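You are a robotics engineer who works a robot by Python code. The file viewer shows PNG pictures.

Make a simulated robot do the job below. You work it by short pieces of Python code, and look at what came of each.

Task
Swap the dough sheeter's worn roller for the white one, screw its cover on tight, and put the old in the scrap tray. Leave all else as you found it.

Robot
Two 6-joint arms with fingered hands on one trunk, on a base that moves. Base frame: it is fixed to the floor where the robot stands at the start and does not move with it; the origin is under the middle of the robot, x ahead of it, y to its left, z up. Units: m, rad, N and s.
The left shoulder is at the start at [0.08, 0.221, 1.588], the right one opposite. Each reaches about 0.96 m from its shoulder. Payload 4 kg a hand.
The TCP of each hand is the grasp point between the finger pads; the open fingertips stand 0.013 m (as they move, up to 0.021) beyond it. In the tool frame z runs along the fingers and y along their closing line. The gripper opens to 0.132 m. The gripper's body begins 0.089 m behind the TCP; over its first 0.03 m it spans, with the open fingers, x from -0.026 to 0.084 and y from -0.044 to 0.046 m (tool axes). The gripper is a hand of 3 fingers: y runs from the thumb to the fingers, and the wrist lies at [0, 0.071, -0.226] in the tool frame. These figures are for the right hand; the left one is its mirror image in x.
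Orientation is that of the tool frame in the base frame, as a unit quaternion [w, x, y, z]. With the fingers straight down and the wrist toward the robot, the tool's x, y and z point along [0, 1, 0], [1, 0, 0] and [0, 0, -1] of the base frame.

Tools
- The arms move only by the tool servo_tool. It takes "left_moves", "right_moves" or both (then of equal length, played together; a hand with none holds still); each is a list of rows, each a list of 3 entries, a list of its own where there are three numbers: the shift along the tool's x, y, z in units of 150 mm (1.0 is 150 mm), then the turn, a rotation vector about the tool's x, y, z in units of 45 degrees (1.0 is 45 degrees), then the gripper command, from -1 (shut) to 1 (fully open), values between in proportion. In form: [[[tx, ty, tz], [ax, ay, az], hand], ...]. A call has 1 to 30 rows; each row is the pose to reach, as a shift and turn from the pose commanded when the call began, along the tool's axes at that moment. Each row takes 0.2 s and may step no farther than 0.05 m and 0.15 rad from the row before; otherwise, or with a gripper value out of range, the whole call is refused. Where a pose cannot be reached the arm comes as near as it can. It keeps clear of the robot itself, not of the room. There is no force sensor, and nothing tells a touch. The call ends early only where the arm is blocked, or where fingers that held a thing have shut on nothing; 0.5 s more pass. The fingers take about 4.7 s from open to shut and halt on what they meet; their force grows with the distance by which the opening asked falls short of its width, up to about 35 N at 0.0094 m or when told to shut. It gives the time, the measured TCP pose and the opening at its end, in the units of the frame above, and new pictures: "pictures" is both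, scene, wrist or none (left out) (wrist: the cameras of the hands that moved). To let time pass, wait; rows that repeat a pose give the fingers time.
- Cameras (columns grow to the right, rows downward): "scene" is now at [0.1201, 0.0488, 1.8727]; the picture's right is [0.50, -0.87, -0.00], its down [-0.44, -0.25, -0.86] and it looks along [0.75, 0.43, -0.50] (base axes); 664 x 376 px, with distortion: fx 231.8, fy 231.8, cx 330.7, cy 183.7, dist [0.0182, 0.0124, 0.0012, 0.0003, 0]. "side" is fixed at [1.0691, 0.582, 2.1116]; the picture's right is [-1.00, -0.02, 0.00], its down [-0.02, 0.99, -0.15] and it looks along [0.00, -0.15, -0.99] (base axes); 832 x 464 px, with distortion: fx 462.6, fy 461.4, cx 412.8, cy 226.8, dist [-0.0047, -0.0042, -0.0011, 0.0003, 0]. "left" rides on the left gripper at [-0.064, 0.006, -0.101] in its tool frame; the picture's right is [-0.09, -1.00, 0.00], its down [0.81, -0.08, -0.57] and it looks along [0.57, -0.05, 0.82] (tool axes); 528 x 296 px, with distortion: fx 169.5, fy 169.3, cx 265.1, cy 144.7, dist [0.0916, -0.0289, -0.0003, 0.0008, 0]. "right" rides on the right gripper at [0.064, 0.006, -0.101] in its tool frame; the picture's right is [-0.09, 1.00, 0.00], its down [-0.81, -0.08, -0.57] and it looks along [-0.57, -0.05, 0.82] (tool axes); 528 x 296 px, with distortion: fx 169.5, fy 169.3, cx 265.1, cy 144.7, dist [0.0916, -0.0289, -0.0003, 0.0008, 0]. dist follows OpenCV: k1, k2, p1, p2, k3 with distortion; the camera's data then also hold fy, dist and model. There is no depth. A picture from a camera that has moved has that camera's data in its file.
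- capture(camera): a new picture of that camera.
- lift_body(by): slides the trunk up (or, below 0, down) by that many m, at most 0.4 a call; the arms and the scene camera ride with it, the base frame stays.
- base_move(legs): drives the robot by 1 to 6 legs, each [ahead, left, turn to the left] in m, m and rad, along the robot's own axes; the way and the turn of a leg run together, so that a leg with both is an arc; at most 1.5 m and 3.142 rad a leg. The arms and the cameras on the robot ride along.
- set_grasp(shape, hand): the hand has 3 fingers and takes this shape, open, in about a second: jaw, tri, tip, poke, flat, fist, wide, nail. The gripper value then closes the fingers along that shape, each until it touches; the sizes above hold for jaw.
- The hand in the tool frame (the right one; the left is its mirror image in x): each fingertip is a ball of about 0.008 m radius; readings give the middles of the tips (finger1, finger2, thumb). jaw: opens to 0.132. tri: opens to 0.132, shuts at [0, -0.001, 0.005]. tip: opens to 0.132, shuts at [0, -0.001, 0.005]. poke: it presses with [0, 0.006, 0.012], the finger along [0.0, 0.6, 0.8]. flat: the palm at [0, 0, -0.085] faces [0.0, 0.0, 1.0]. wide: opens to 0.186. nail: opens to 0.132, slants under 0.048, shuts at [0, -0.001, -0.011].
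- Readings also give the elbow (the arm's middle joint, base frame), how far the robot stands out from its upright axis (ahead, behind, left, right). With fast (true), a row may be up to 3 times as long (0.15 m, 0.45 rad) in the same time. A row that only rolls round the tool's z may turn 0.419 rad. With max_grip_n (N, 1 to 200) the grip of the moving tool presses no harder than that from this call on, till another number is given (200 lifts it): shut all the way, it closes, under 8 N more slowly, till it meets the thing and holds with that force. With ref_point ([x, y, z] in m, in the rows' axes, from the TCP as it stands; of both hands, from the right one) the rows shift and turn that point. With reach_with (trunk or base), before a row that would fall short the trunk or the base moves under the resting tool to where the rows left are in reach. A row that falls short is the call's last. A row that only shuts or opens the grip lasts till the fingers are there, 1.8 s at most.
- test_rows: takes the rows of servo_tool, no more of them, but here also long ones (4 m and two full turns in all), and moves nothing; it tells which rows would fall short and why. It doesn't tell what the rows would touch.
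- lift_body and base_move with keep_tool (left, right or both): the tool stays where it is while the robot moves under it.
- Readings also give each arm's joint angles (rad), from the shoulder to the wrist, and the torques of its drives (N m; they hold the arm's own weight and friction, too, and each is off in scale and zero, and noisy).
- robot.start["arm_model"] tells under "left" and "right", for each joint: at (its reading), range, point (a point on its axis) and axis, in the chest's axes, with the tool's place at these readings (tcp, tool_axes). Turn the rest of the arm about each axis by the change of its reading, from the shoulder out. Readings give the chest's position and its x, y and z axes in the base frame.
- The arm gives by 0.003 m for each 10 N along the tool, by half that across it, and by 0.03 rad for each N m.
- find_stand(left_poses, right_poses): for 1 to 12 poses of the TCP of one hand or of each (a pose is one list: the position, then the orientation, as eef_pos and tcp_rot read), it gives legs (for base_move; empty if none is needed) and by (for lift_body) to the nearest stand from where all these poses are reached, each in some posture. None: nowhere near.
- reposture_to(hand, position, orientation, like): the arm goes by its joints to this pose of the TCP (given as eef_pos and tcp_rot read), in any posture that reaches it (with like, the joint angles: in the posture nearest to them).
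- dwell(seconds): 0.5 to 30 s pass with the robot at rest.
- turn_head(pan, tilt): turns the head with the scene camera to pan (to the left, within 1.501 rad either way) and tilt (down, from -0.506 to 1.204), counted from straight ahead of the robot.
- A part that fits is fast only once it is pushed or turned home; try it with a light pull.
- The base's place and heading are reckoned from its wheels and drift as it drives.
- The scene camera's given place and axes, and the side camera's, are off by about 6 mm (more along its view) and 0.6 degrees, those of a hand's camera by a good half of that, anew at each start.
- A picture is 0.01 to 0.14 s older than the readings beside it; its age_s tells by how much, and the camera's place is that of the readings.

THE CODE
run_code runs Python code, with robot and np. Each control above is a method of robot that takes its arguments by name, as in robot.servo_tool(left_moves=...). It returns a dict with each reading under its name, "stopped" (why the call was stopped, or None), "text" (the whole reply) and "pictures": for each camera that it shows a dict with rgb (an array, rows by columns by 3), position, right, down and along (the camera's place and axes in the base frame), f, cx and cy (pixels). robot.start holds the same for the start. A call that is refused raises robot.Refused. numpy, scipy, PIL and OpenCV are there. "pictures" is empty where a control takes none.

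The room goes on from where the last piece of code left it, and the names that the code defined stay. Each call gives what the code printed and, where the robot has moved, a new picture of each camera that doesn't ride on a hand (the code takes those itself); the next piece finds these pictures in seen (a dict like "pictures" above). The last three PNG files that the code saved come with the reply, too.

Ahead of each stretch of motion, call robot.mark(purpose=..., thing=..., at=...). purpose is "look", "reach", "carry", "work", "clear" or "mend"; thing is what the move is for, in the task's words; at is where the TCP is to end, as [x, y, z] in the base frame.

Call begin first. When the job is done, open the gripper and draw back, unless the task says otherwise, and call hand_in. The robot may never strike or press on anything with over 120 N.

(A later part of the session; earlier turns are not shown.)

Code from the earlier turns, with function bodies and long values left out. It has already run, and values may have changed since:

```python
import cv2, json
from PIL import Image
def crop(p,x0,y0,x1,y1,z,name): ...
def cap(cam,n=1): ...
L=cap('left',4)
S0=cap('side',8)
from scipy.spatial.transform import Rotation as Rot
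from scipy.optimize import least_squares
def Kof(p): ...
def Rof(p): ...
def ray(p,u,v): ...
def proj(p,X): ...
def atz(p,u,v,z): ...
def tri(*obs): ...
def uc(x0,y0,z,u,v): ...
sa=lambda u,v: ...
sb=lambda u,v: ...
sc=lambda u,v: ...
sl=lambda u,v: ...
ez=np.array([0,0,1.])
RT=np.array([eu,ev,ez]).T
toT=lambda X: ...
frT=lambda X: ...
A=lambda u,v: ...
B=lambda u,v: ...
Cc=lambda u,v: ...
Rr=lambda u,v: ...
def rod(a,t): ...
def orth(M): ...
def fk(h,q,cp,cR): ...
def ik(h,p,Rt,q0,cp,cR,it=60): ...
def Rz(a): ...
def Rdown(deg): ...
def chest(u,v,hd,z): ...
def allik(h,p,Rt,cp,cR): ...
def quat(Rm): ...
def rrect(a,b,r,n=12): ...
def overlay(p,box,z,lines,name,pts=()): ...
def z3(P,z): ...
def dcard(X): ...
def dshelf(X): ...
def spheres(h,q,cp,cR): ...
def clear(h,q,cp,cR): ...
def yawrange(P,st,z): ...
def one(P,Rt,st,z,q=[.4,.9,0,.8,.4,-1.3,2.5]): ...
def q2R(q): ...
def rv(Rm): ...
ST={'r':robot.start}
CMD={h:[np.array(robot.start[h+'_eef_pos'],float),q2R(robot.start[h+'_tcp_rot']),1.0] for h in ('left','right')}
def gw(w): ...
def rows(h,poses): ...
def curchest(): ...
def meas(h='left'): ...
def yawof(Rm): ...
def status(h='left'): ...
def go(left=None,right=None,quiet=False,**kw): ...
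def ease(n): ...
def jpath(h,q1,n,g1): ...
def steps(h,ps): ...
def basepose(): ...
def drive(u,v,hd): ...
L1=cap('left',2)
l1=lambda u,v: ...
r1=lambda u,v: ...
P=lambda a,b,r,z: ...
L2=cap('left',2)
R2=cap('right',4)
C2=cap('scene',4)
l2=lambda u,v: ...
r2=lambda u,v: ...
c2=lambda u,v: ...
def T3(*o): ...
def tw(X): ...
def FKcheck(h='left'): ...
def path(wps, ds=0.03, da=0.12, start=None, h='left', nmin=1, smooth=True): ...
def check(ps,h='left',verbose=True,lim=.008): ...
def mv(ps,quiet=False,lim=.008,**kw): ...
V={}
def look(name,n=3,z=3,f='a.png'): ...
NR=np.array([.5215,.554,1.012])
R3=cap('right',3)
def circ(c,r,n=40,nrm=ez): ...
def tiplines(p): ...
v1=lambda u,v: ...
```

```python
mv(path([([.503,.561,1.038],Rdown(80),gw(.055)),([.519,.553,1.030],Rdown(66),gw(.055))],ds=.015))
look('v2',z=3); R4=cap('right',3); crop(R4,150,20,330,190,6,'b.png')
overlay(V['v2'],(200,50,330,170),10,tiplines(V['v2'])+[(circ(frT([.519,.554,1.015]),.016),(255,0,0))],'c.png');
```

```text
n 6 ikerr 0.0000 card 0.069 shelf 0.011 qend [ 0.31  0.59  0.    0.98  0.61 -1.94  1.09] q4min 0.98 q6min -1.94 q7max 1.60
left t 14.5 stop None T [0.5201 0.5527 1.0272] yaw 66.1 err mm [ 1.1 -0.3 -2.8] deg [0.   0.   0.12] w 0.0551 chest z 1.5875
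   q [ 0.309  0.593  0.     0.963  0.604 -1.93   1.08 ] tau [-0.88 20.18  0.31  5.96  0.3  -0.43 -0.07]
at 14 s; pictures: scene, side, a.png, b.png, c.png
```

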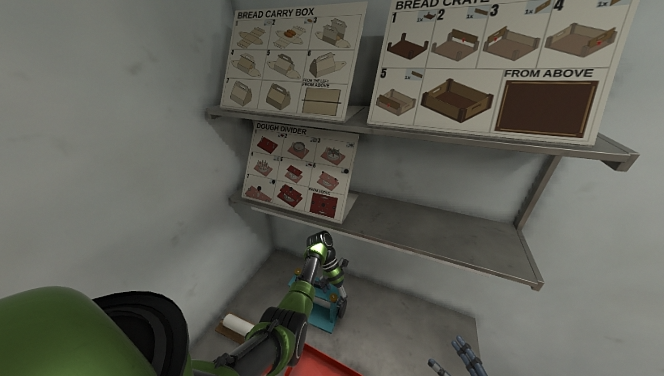

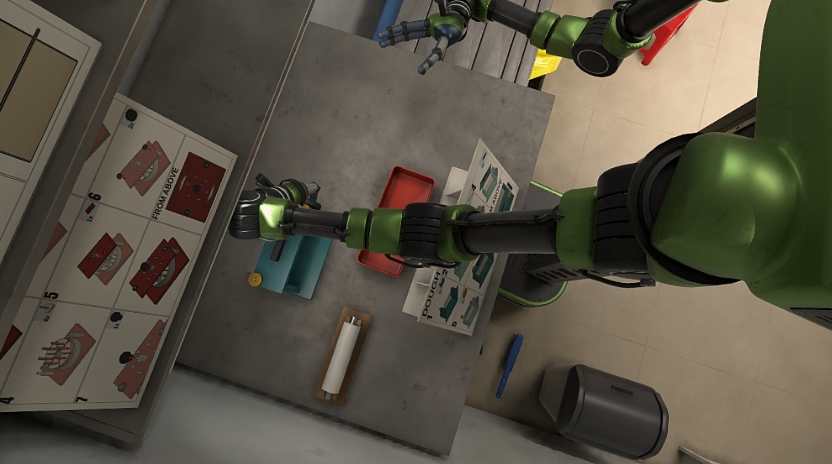

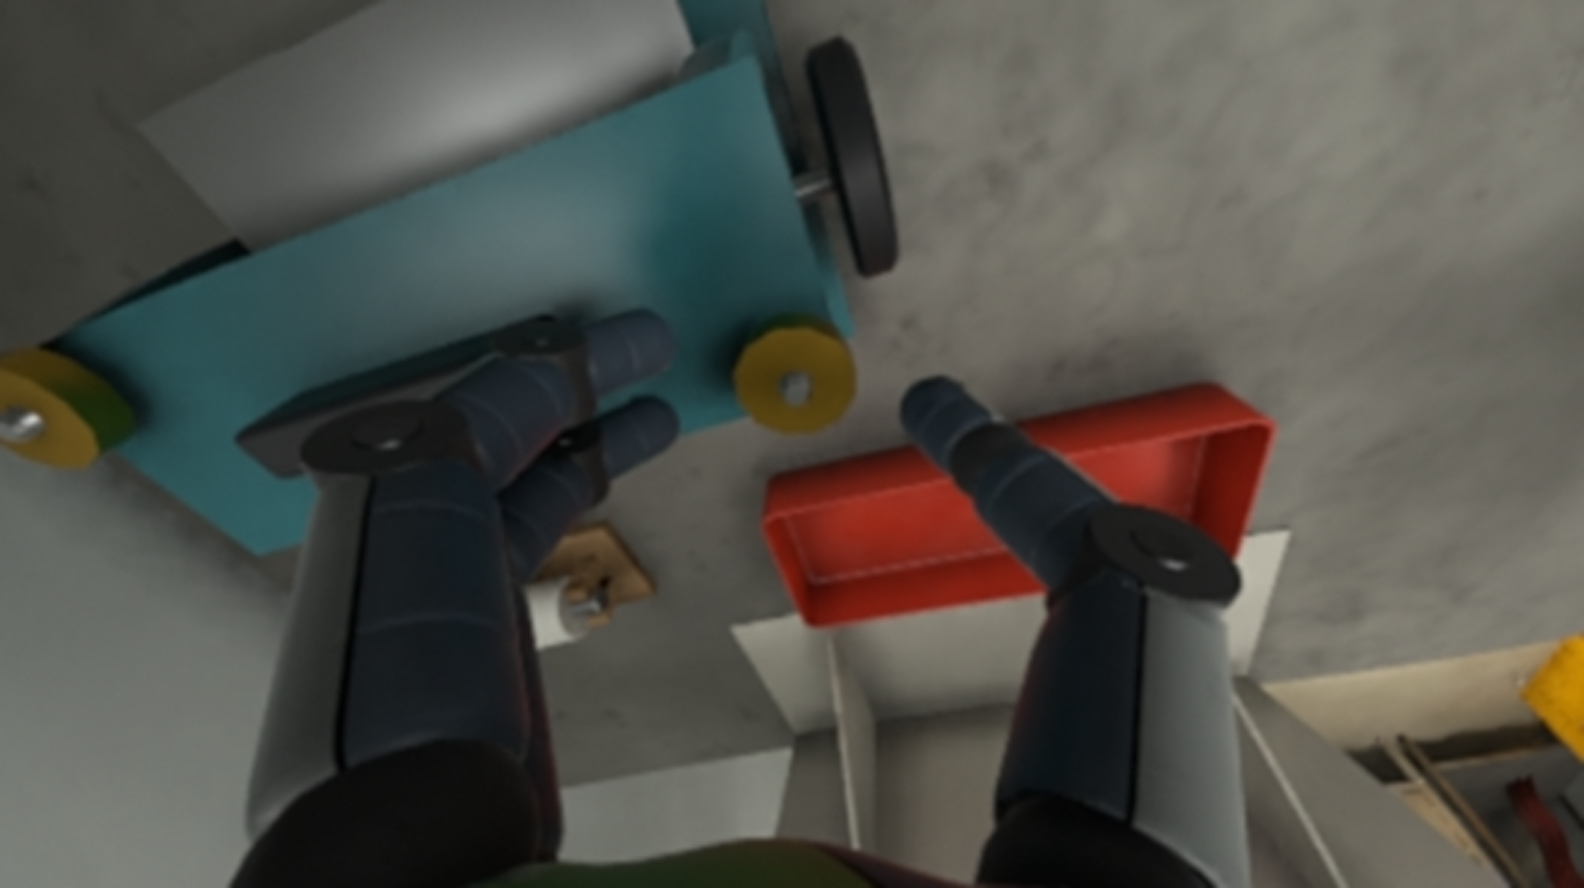

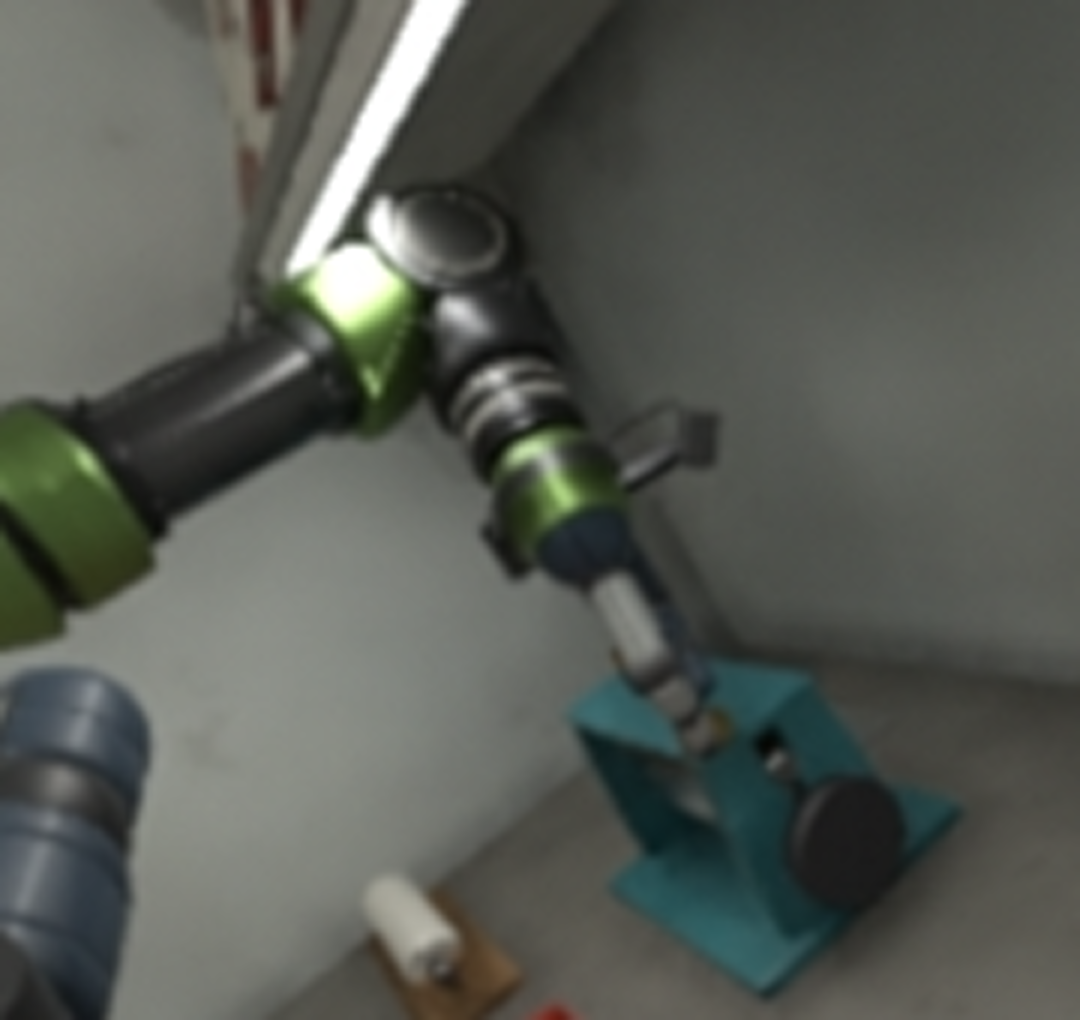

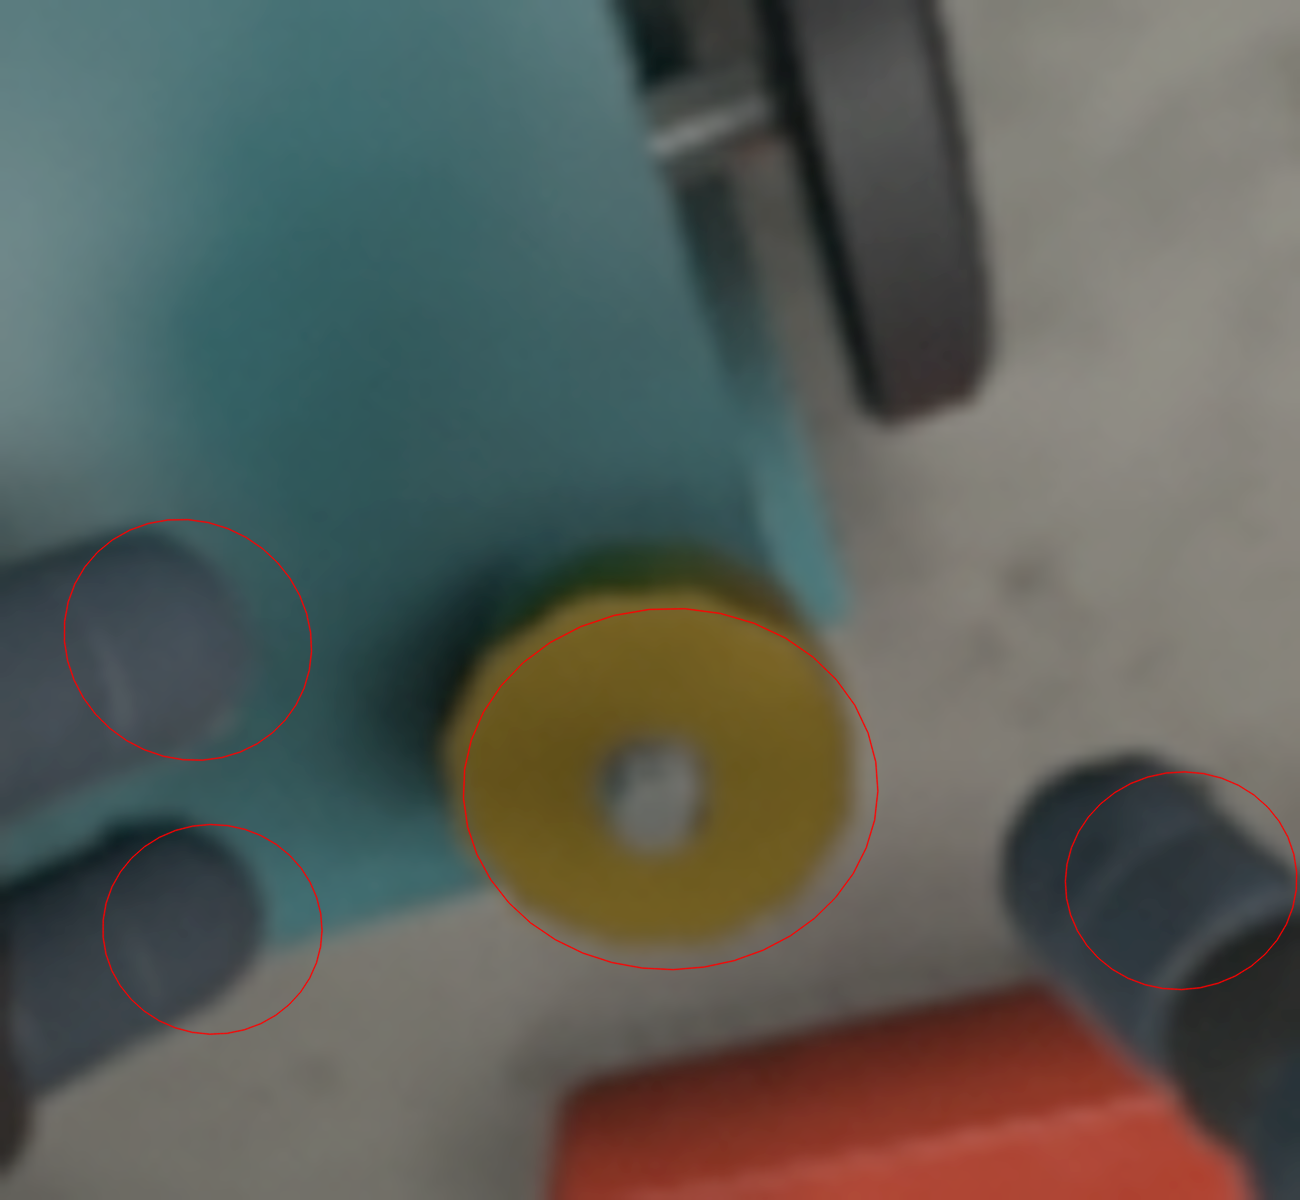

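```python
v2=lambda u,v:(V['v2'],*uc(0,0,3,u,v))
for p in (L,L1,L2,V['v1'],V['v2']): p['cam']='left'
for p in (R2,R3,R4): p['cam']='right'
C2['cam']='scene'; S0['cam']='side'
CP0=np.array([-.064,.006,-.101]); CR0=orth(np.mean([p['tcp'][1].T@Rof(p) for p in (L,L2,V['v1'],V['v2'])],0))
print([p['tcp'][1].T@(p['position']-p['tcp'][0]) for p in (L,L2,V['v1'],V['v2'])])
OBS=dict(
 nutR=[l2(706,131),(V['v1'],*uc(170,40,8,1072,330)),(V['v2'],*uc(200,50,10,652,783)),sa(368,202),c2(508,452)],
 coverBR=[l2(800,61),v2(752,56),r2(856,397),c2(577,368),sa(256,144)],
 coverFL=[v1(107,45),v2(260,556),r2(737,415),c2(147,349),sa(260,615)],
 baseFR=[l2(615,153),v1(848,282),v2(855,338),r2(833,552),c2(496,734),sa(541,261)],
 baseFL=[v1(423,155),r2(757,504),c2(122,573),sa(408,648)],
 nutL=[v2(27,421),c2(226,252),sa(125,548),r2(766,384)],
 footL=[l2(379,194),v2(731,627),r2(631,640),sb(61,932)],
 footR=[l2(586,358),v1(1015,602),v2(1291,531),sb(315,207)],
 cradBR=[l2(419,71),v1(477,322),v2(608,521),r2(712,548),sa(571,685)],
 cradFR=[l2(382,128),v2(657,594),r2(671,583),sa(713,727)],
 tabFL=[l2(37,141),v1(175,611),(S0,448,457)],
)
TIPS=[((-.012,.0355,.005),(213.5,114)),((.012,.0355,.005),(215,141.7)),((0,-.0365,.004),(311.3,136)),
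      ((-.012,.038,.005),(208.6,113.3)),((.012,.038,.005),(211.4,141.4)),((0,-.039,.004),(314.6,136.4)),
      ((-.012,.074,.005),(151.2,109)),((.012,.074,.005),(160.6,139)),((0,-.075,.004),(363.6,140))]
def adj(p,d):
    q=dict(p); Rm=Rof(p); q['position']=p['position']+Rm@d[:3]; Rm=Rm@Rot.from_rotvec(d[3:]).as_matrix(); q['right'],q['down'],q['along']=Rm.T; return q
PT0=dict(L,position=CP0,right=CR0[:,0],down=CR0[:,1],along=CR0[:,2])
def BA(OBS):
    names=list(OBS); cams=['left','right','scene','side']; views=[]
    for n in names:
        for o in OBS[n]:
            if o[0]['cam']=='left' and not any(o[0] is w for w in views): views.append(o[0])
    X0=np.concatenate([tri(*OBS[n])[0] for n in names]); nv=len(views)
    sg={'left':(.003,.006),'right':(.004,.007),'scene':(.006,.01),'side':(.01,.014)}
    def res(x):
        M=x[:24].reshape(4,6); D=x[24:24+6*nv].reshape(nv,6); X=x[24+6*nv:].reshape(-1,3); out=[]; cache={}
        for i,n in enumerate(names):
            for p,u,v in OBS[n]:
                if id(p) not in cache:
                    d=M[cams.index(p['cam'])].copy()
                    for j,w in enumerate(views):
                        if w is p: d+=D[j]
                    cache[id(p)]=adj(p,d)
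                out+=list((proj(cache[id(p)],X[i])[0]-[u,v])/.5)
        pt=adj(PT0,M[0])
        for t,uv in TIPS: out+=list((proj(pt,t)[0]-uv)/1.5)
        for i,c in enumerate(cams): out+=list(M[i,:3]/sg[c][0])+list(M[i,3:]/sg[c][1])
        out+=list((D/[.0007,.0007,.0007,.002,.002,.002]).ravel())
        return np.array(out)
    s_=least_squares(res,np.r_[np.zeros(24+6*nv),X0],loss='soft_l1',f_scale=1.5,x_scale=1e-3)
    sd=np.sqrt(np.diag(np.linalg.inv(s_.jac.T@s_.jac)))
    print('rms',np.sqrt(np.mean(s_.fun**2))); print(s_.x[:24].reshape(4,6)); print('sd left',sd[:6]); print(s_.x[24:24+6*nv].reshape(nv,6))
    X=s_.x[24+6*nv:].reshape(-1,3)
    for n,x,e in zip(names,X,sd[24+6*nv:].reshape(-1,3)): print(n,toT(x),e)
    return dict(zip(cams,s_.x[:24].reshape(4,6))),dict(zip(names,toT(X)))
MNT,PTS=BA(OBS)
print(adj(PT0,MNT['left'])['position'])
p=adj(V['v2'],MNT['left'])
ln=[(circ(frT(PTS[n]-[0,0,dz]),.016),col) for n in ('nutR','nutL') for dz,col in ((0,(255,0,0)),(.012,(255,255,255)))]
overlay(p,(230,90,300,160),14,ln,'a.png'); overlay(p,(0,100,70,170),14,ln,'b.png');
```

```text
[array([-0.0648,  0.0057, -0.1009]), array([-0.0648,  0.0076, -0.1   ]), array([-0.0635,  0.0067, -0.1021]), array([-0.0642,  0.0078, -0.102 ])]
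rms 0.6735791529178735
[[ 0.0017  0.0007 -0.002  -0.0018  0.0002  0.0042]
 [ 0.0016  0.0005 -0.0007  0.0001  0.0025 -0.0046]
 [-0.0009  0.0016  0.0019 -0.0038 -0.0019  0.0017]
 [ 0.0032  0.0045  0.0119  0.0019 -0.0026  0.0049]]
sd left [0.0007 0.0006 0.0008 0.0036 0.0038 0.0039]
[[ 0.0006  0.0007 -0.0006 -0.0011 -0.0006  0.0011]
 [-0.0007 -0.0004  0.0003 -0.      0.0005 -0.0001]
 [ 0.0002  0.      0.0003  0.0007  0.0002 -0.001 ]]
nutR [0.5203 0.5527 1.0165] [0.0008 0.0007 0.0014]
coverBR [0.5856 0.5398 1.0021] [0.0008 0.0009 0.0019]
coverFL [0.5071 0.7533 1.0021] [0.001  0.0017 0.0016]
baseFR [0.4628 0.5387 0.8748] [0.0011 0.001  0.0023]
baseFL [0.4632 0.757  0.8708] [0.0013 0.002  0.0029]
nutL [0.5724 0.7425 1.0156] [0.0011 0.0018 0.0015]
footL [0.2253 0.7121 0.8609] [0.0019 0.0021 0.0029]
footR [0.214  0.2928 0.8632] [0.0031 0.0021 0.0034]
cradBR [0.3737 0.746  0.8626] [0.0015 0.0018 0.0026]
cradFR [0.2983 0.7452 0.8691] [0.0018 0.002  0.0028]
tabFL [0.002  1.0235 0.8525] [0.0034 0.0045 0.0036]
[-0.0648  0.0044 -0.1031]
at 14 s; pictures: a.png, b.png
```

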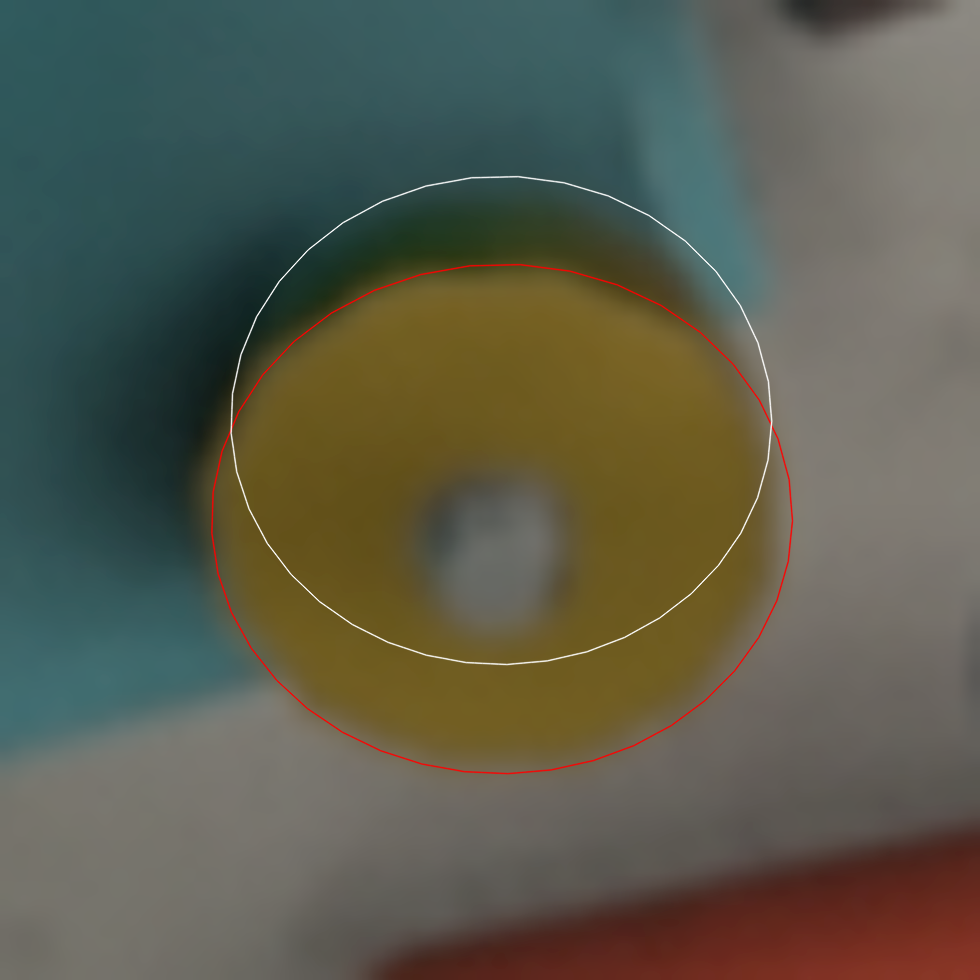

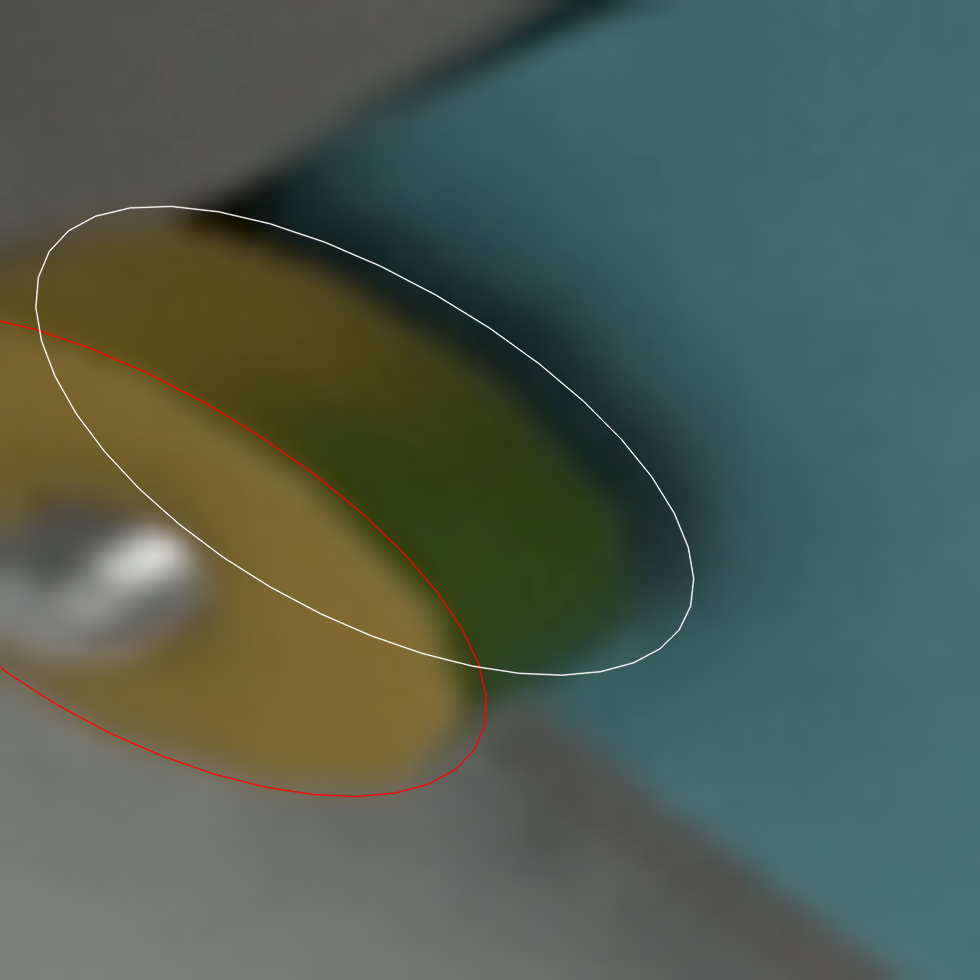

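```python
def camtcp(p):
    Rx=Rof(p)@CR0.T; return p['position']-Rx@CP0,Rx
for n in ('v1','v2'):
    p=V[n]; print(n,((camtcp(p)[0]-p['cmd'][0])@RT*1000).round(1),((p['tcp'][0]-p['cmd'][0])@RT*1000).round(1))
off=np.mean([(camtcp(V[n])[0]+V[n]['tcp'][0])/2-V[n]['cmd'][0] for n in ('v1','v2')],0); print(off@RT)
CMD['left'][0]=CMD['left'][0]+off
NR=np.array([.5203,.5529]); NLc=np.array([.5724,.7425])
GOFF=np.array([0,.001,0])
def npose(c,z,yaw,w):
    Rm=Rdown(yaw); return (np.r_[c,z]-RT.T@Rm@GOFF,Rm,gw(w))
def P(c,z,yaw,w):
    a=npose(c,z,yaw,w); return (frT(a[0]),a[1],a[2])
robot.mark(purpose='reach',thing="cover's right nut",at=frT(np.r_[NR,1.017]).tolist())
mv(path([npose(NR,1.017,66,.044)],ds=.006)+[P(NR,1.017,66,.017)])
look('g0',f=None); print(V['g0']['tips'])
robot.mark(purpose='work',thing="unscrew the cover's right nut",at=frT(np.r_[NR,1.017]).tolist())
mv(path([npose(NR,1.017,86,.017)],da=.1))
look('g1',f=None); print(V['g1']['tips'])
def sheet(ims,box,z,f,cols=2):
    x0,y0,x1,y1=box; cs=[(255*(cv2.resize(p['rgb'][y0:y1,x0:x1],None,fx=z,fy=z,interpolation=cv2.INTER_CUBIC)/255.)**.75).astype(np.uint8) for p in ims]
    while len(cs)%cols: cs.append(cs[0]*0)
    Image.fromarray(np.vstack([np.hstack(cs[i:i+cols]) for i in range(0,len(cs),cols)])).save(f)
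sheet([V['g0'],V['g1']],(215,85,315,185),8,'a.png'); R5=cap('right',3); sheet([R4,R5],(225,105,320,190),8,'b.png'); crop(V['g1'],0,0,528,296,2,'c.png')
```

```text
v1 [1.1 2.3 0.4] [ 1.7  1.9 -0.7]
v2 [ 2.   1.6 -1.7] [ 1.1 -0.3 -2.8]
[ 0.0015  0.0014 -0.0012]
n 5 ikerr 0.0000 card 0.119 shelf 0.020 qend [ 0.31  0.6   0.    0.93  0.6  -1.9   1.06] q4min 0.93 q6min -1.93 q7max 1.08
left t 16.7 stop None T [0.5197 0.5504 1.0156] yaw 66.1 err mm [-0.1 -1.6 -1.4] deg [0.   0.   0.12] w 0.0239 chest z 1.5875
   q [ 0.305  0.597  0.     0.923  0.597 -1.897  1.061] tau [-0.33 20.74 -0.14  7.15  0.31 -0.22 -0.13]
[[-0.0116  0.0182  0.0053]
 [ 0.0126  0.0188  0.0053]
 [-0.0004 -0.0185  0.0022]]
n 5 ikerr 0.0000 card 0.096 shelf 0.029 qend [ 0.33  0.52  0.    1.06  0.68 -1.75  1.37] q4min 0.94 q6min -1.88 q7max 1.37
left t 18.4 stop None T [0.5208 0.5504 1.0154] yaw 85.9 err mm [ 0.6 -1.5 -1.6] deg [ 0.13 -0.1  -0.12] w 0.023 chest z 1.5875
   q [ 0.321  0.515  0.     1.063  0.681 -1.742  1.368] tau [-1.1  21.1   0.29  7.18  0.37  0.02 -0.12]
[[-0.0116  0.0182  0.0053]
 [ 0.0126  0.0188  0.0053]
 [-0.0002 -0.0184  0.004 ]]
at 18 s; pictures: scene, side, a.png, b.png, c.png
```

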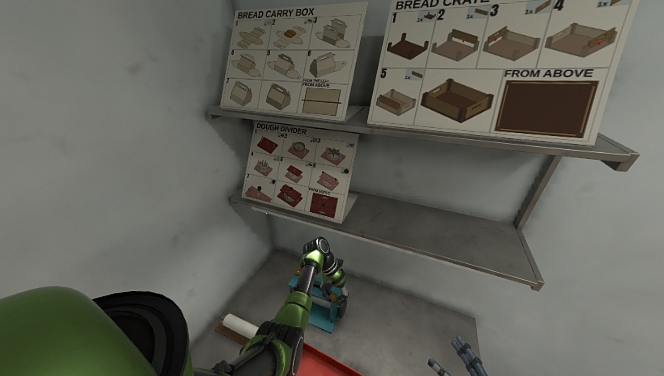

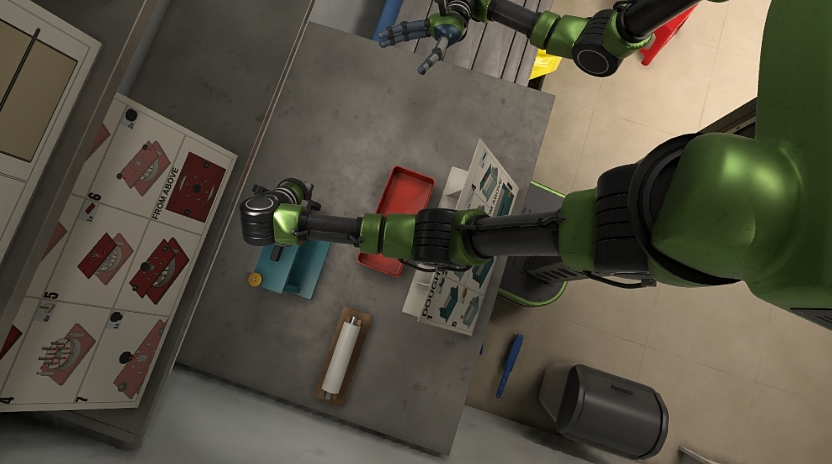

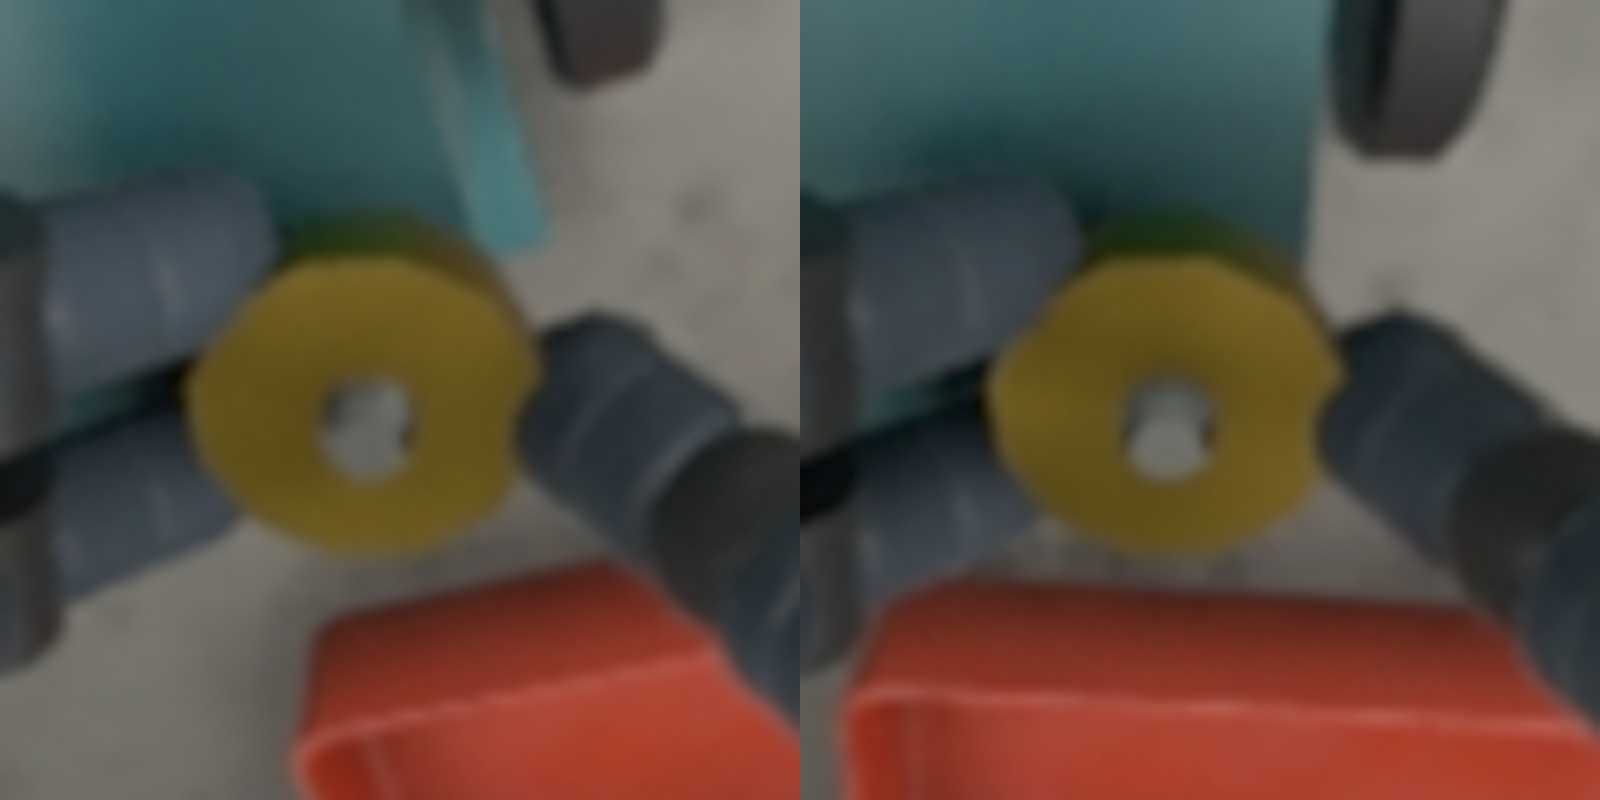

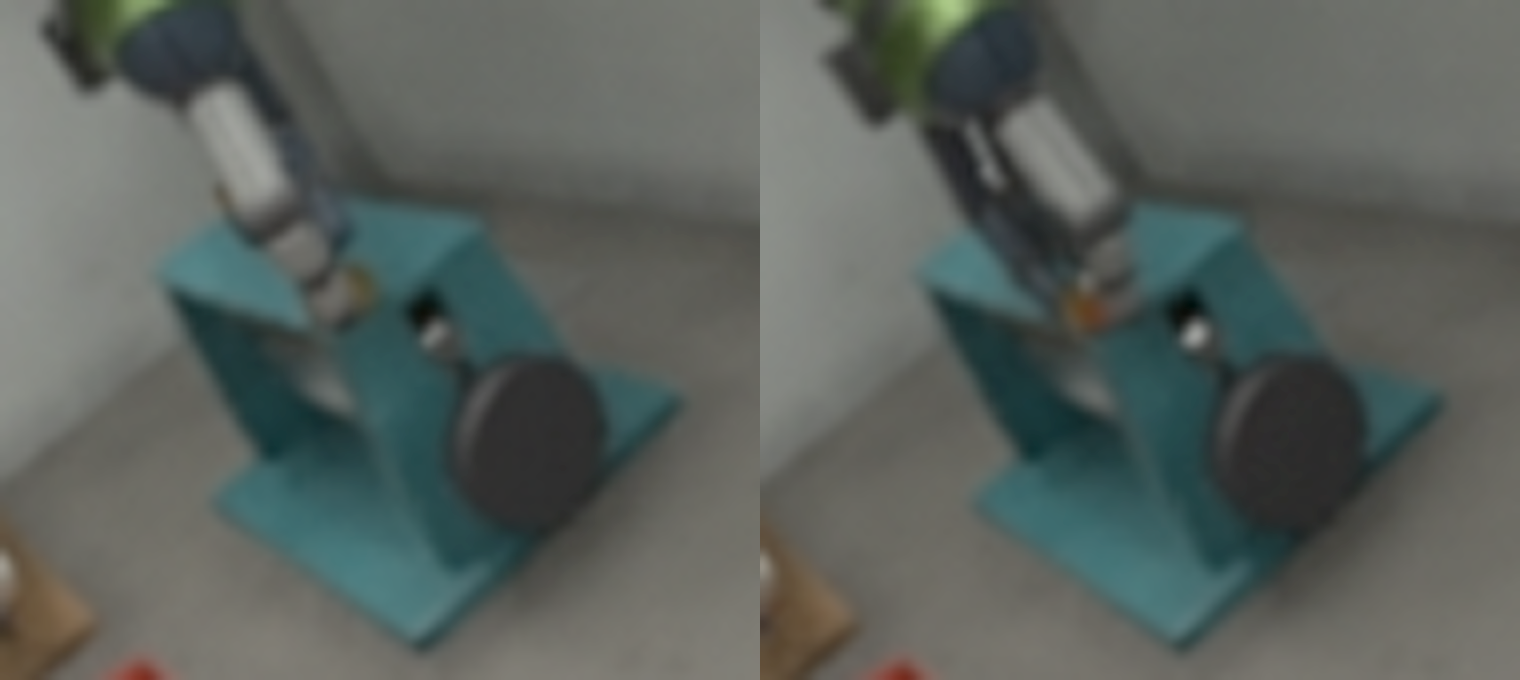

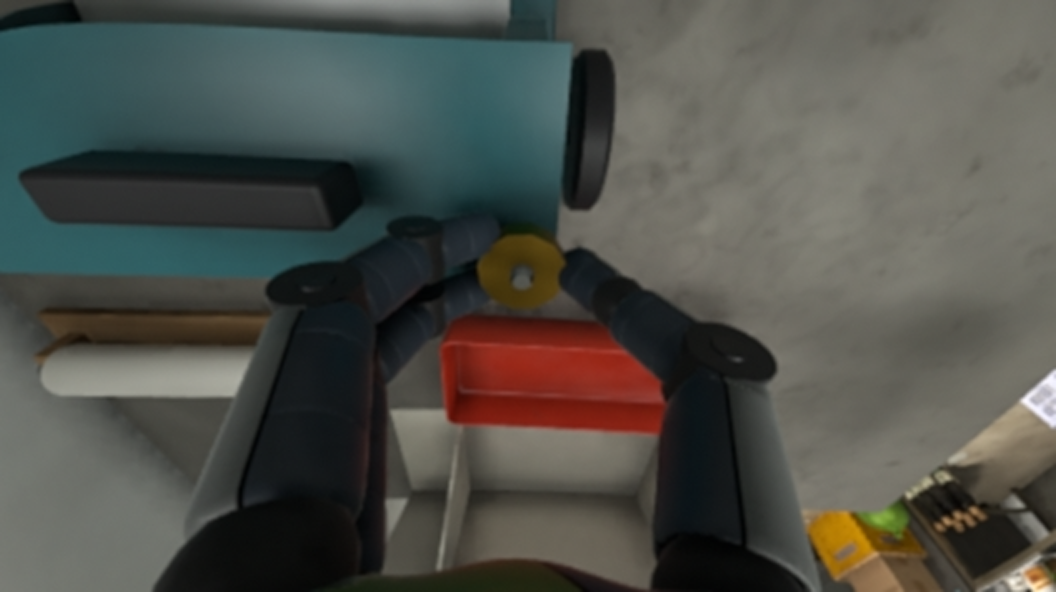

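```python
def arc(c,z0,z1,y0,y1,w,step=16):
    n=int(np.ceil(abs(y1-y0)/step)); n+= (n>=3)
    return [P(c,z0+(z1-z0)*t,y0+(y1-y0)*t,w) for t in ease(n)]
ps=arc(NR,1.017,1.0178,86,168,.017,step=8)
mv(ps); look('g2',z=2,f='c.png')
sheet([V['g1'],V['g2']],(215,85,315,185),8,'a.png')
for n in ('g0','g1','g2'):
    p=V[n]; print(n,((camtcp(p)[0]-p['cmd'][0])@RT*1000).round(1),((p['tcp'][0]-p['cmd'][0])@RT*1000).round(1))
```

```text
n 12 ikerr 0.0000 card 0.041 shelf 0.031 qend [ 0.24  0.27  0.    1.44  0.24 -1.05  2.77] q4min 1.09 q6min -1.72 q7max 2.77
left t 21.4 stop None T [0.5221 0.5508 1.0159] yaw 168.2 err mm [ 0.8 -1.8 -1.9] deg [-0.15 -0.17  0.16] w 0.023 chest z 1.5864
   q [ 0.243  0.262  0.     1.445  0.241 -1.042  2.773] tau [-0.84 16.27  0.23  8.9  -0.14  0.02  0.02]
g0 [ 0.7 -1.3 -0.9] [-0.1 -1.6 -1.4]
g1 [ 0.4 -0.9 -1.8] [ 0.6 -1.5 -1.6]
g2 [-0.9 -0.4 -1.1] [ 0.8 -1.8 -1.9]
at 21 s; pictures: scene, side, c.png, a.png
```

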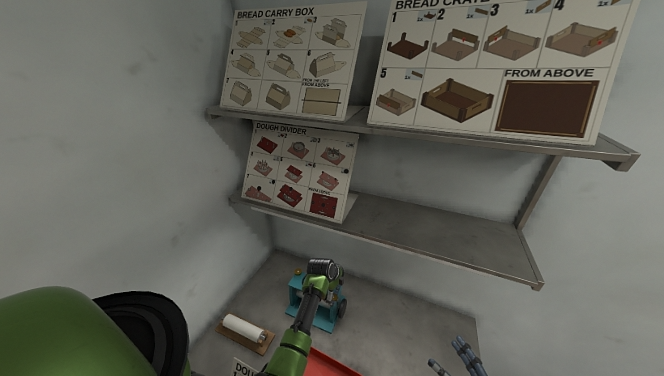

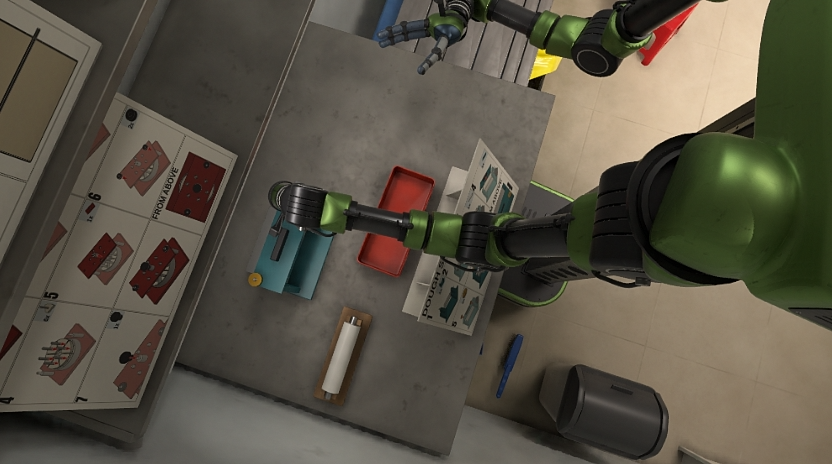

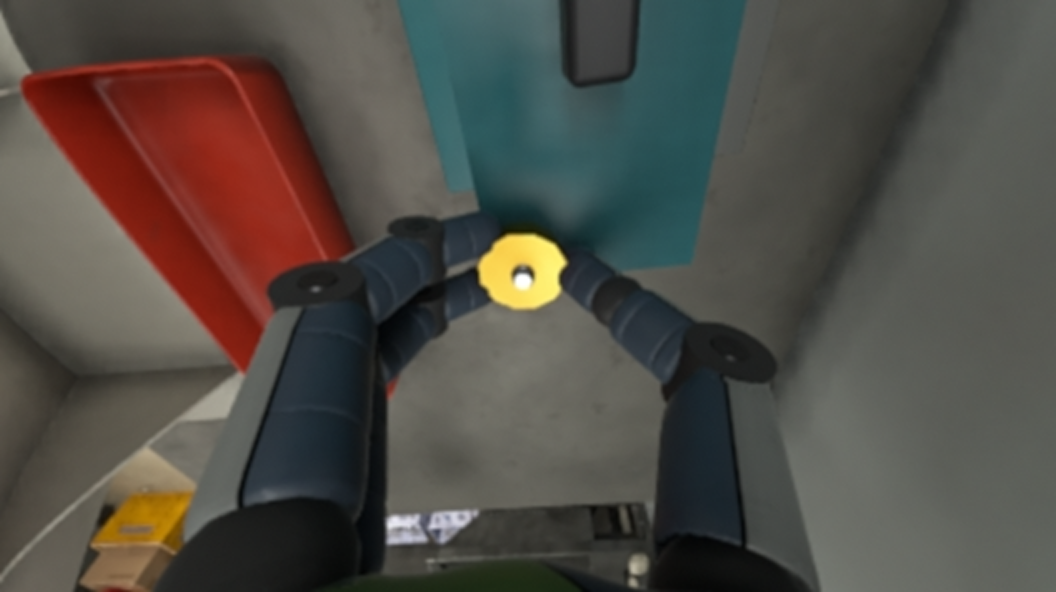

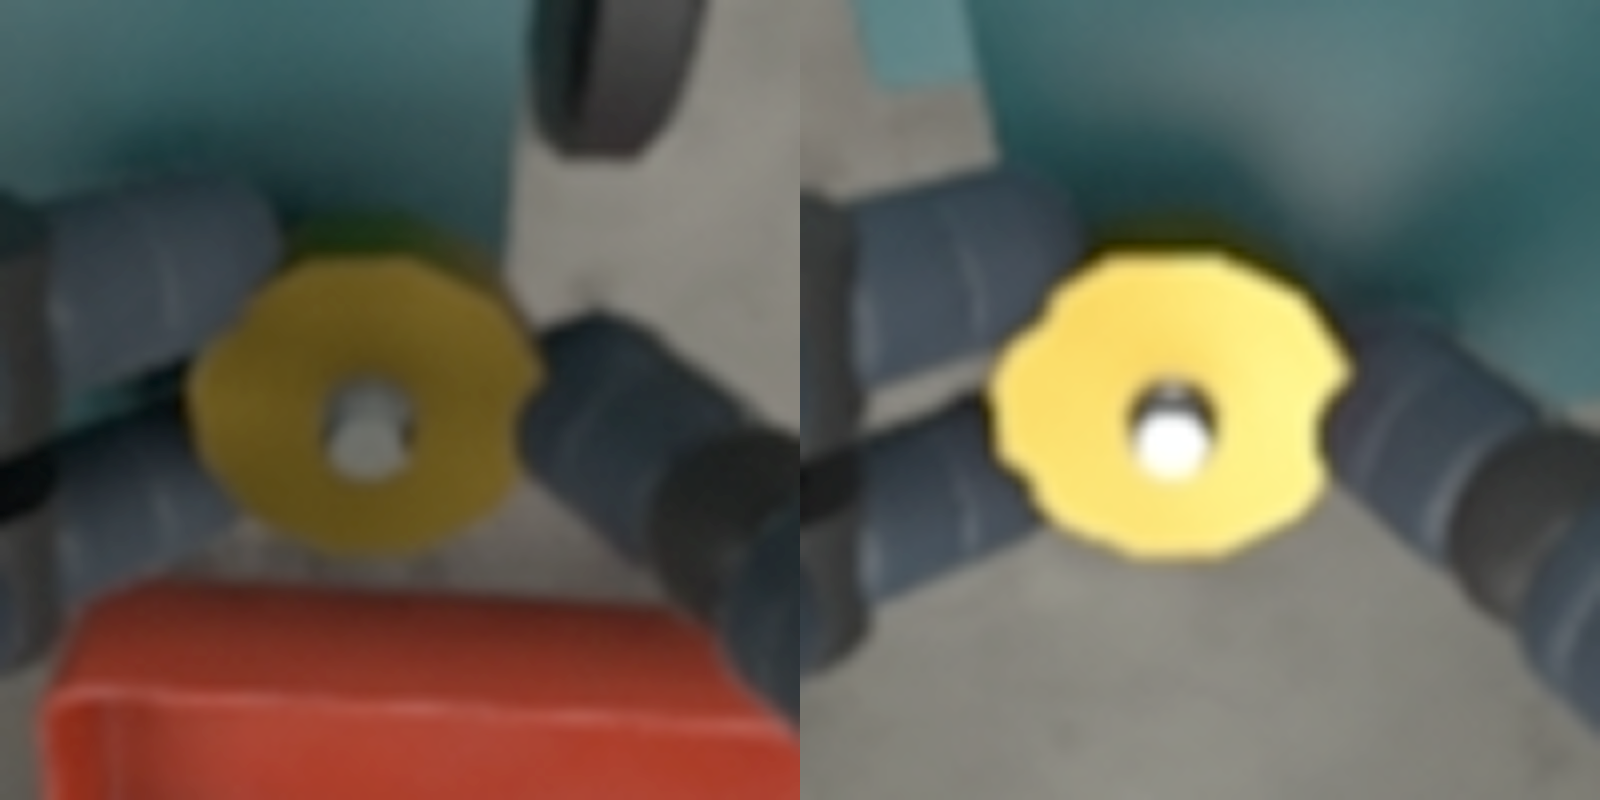

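```python
from scipy.ndimage import map_coordinates, gaussian_filter1d
def nutfit(p,c0=(0,.001),zt=0.,show=None):
    # top face of the nut in tool frame on plane z=zt -> centre, radius, phase of the 12-gon
    pt=adj(PT0,MNT['left']); im=p['rgb'].astype(float); Y=im[...,0]-im[...,2]; c=np.array(c0,float)
    th=np.radians(np.arange(0,360,3.)); rr=np.arange(.009,.022,.0001)
    for it in range(4):
        X=np.stack([c[0]+np.outer(np.cos(th),rr),c[1]+np.outer(np.sin(th),rr),np.full((len(th),len(rr)),zt)],-1)
        uv=proj(pt,X.reshape(-1,3)); I=map_coordinates(Y,[uv[:,1],uv[:,0]],order=3).reshape(len(th),-1)
        G=-gaussian_filter1d(I,3,axis=1,order=1); re=rr[G.argmax(1)]
        E=np.c_[c[0]+re*np.cos(th),c[1]+re*np.sin(th)]
        def f(x):
            d=E-x[:2]; a=(np.arctan2(d[:,1],d[:,0])-x[3]+np.pi/12)%(np.pi/6)-np.pi/12
            return (np.linalg.norm(d,axis=1)*np.cos(a)-x[2])*1000
        s_=min((least_squares(f,[*c,.0155,ph],loss='cauchy',f_scale=.15,x_scale=[1e-3,1e-3,1e-3,.1]) for ph in (0,.17,.35)),key=lambda s:s.cost); c=s_.x[:2]
    return np.r_[s_.x[:3]*1000,np.degrees(s_.x[3])%30].round(2)
for n in ('g0','g1','g2'): print(n,nutfit(V[n]))
def errs(p): return (((camtcp(p)[0]+p['tcp'][0])/2-p['cmd'][0])@RT*1000).round(1)
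WO,WC=.044,.017
mv([P(NR,1.0178,168,WO)]+arc(NR,1.0178,1.018,168,66,WO,14),quiet=True); p=look('o3',f=None); print(nutfit(p),errs(p))
mv([P(NR,1.018,66,WC)]+arc(NR,1.018,1.0203,66,168,WC,11)); p=look('g3',f=None); print(nutfit(p),errs(p))
sheet([V['g0'],V['o3'],V['g2'],V['g3']],(225,95,305,175),8,'a.png')
```

```text
g0 [ 0.7   1.41 15.53 24.39]
g1 [ 0.64  1.42 15.53 22.59]
g2 [ 0.55  0.95 15.81 22.7 ]
[-0.85  2.15 15.2  10.11] [-0.  -1.7 -0.5]
n 12 ikerr 0.0000 card 0.042 shelf 0.028 qend [ 0.24  0.27  0.    1.45  0.24 -1.06  2.77] q4min 0.94 q6min -1.91 q7max 2.77
left t 28.4 stop None T [0.5225 0.5518 1.0185] yaw 168.0 err mm [ 1.2 -0.9 -1.8] deg [0.16 0.01 0.01] w 0.0259 chest z 1.5874
   q [ 0.241  0.265  0.     1.445  0.236 -1.047  2.773] tau [-1.34 15.56  0.27  8.93 -0.11 -0.01  0.03]
[ 0.28  1.71 15.76 13.51] [ 0.9 -0.8 -1.9]
at 28 s; pictures: scene, side, a.png
```

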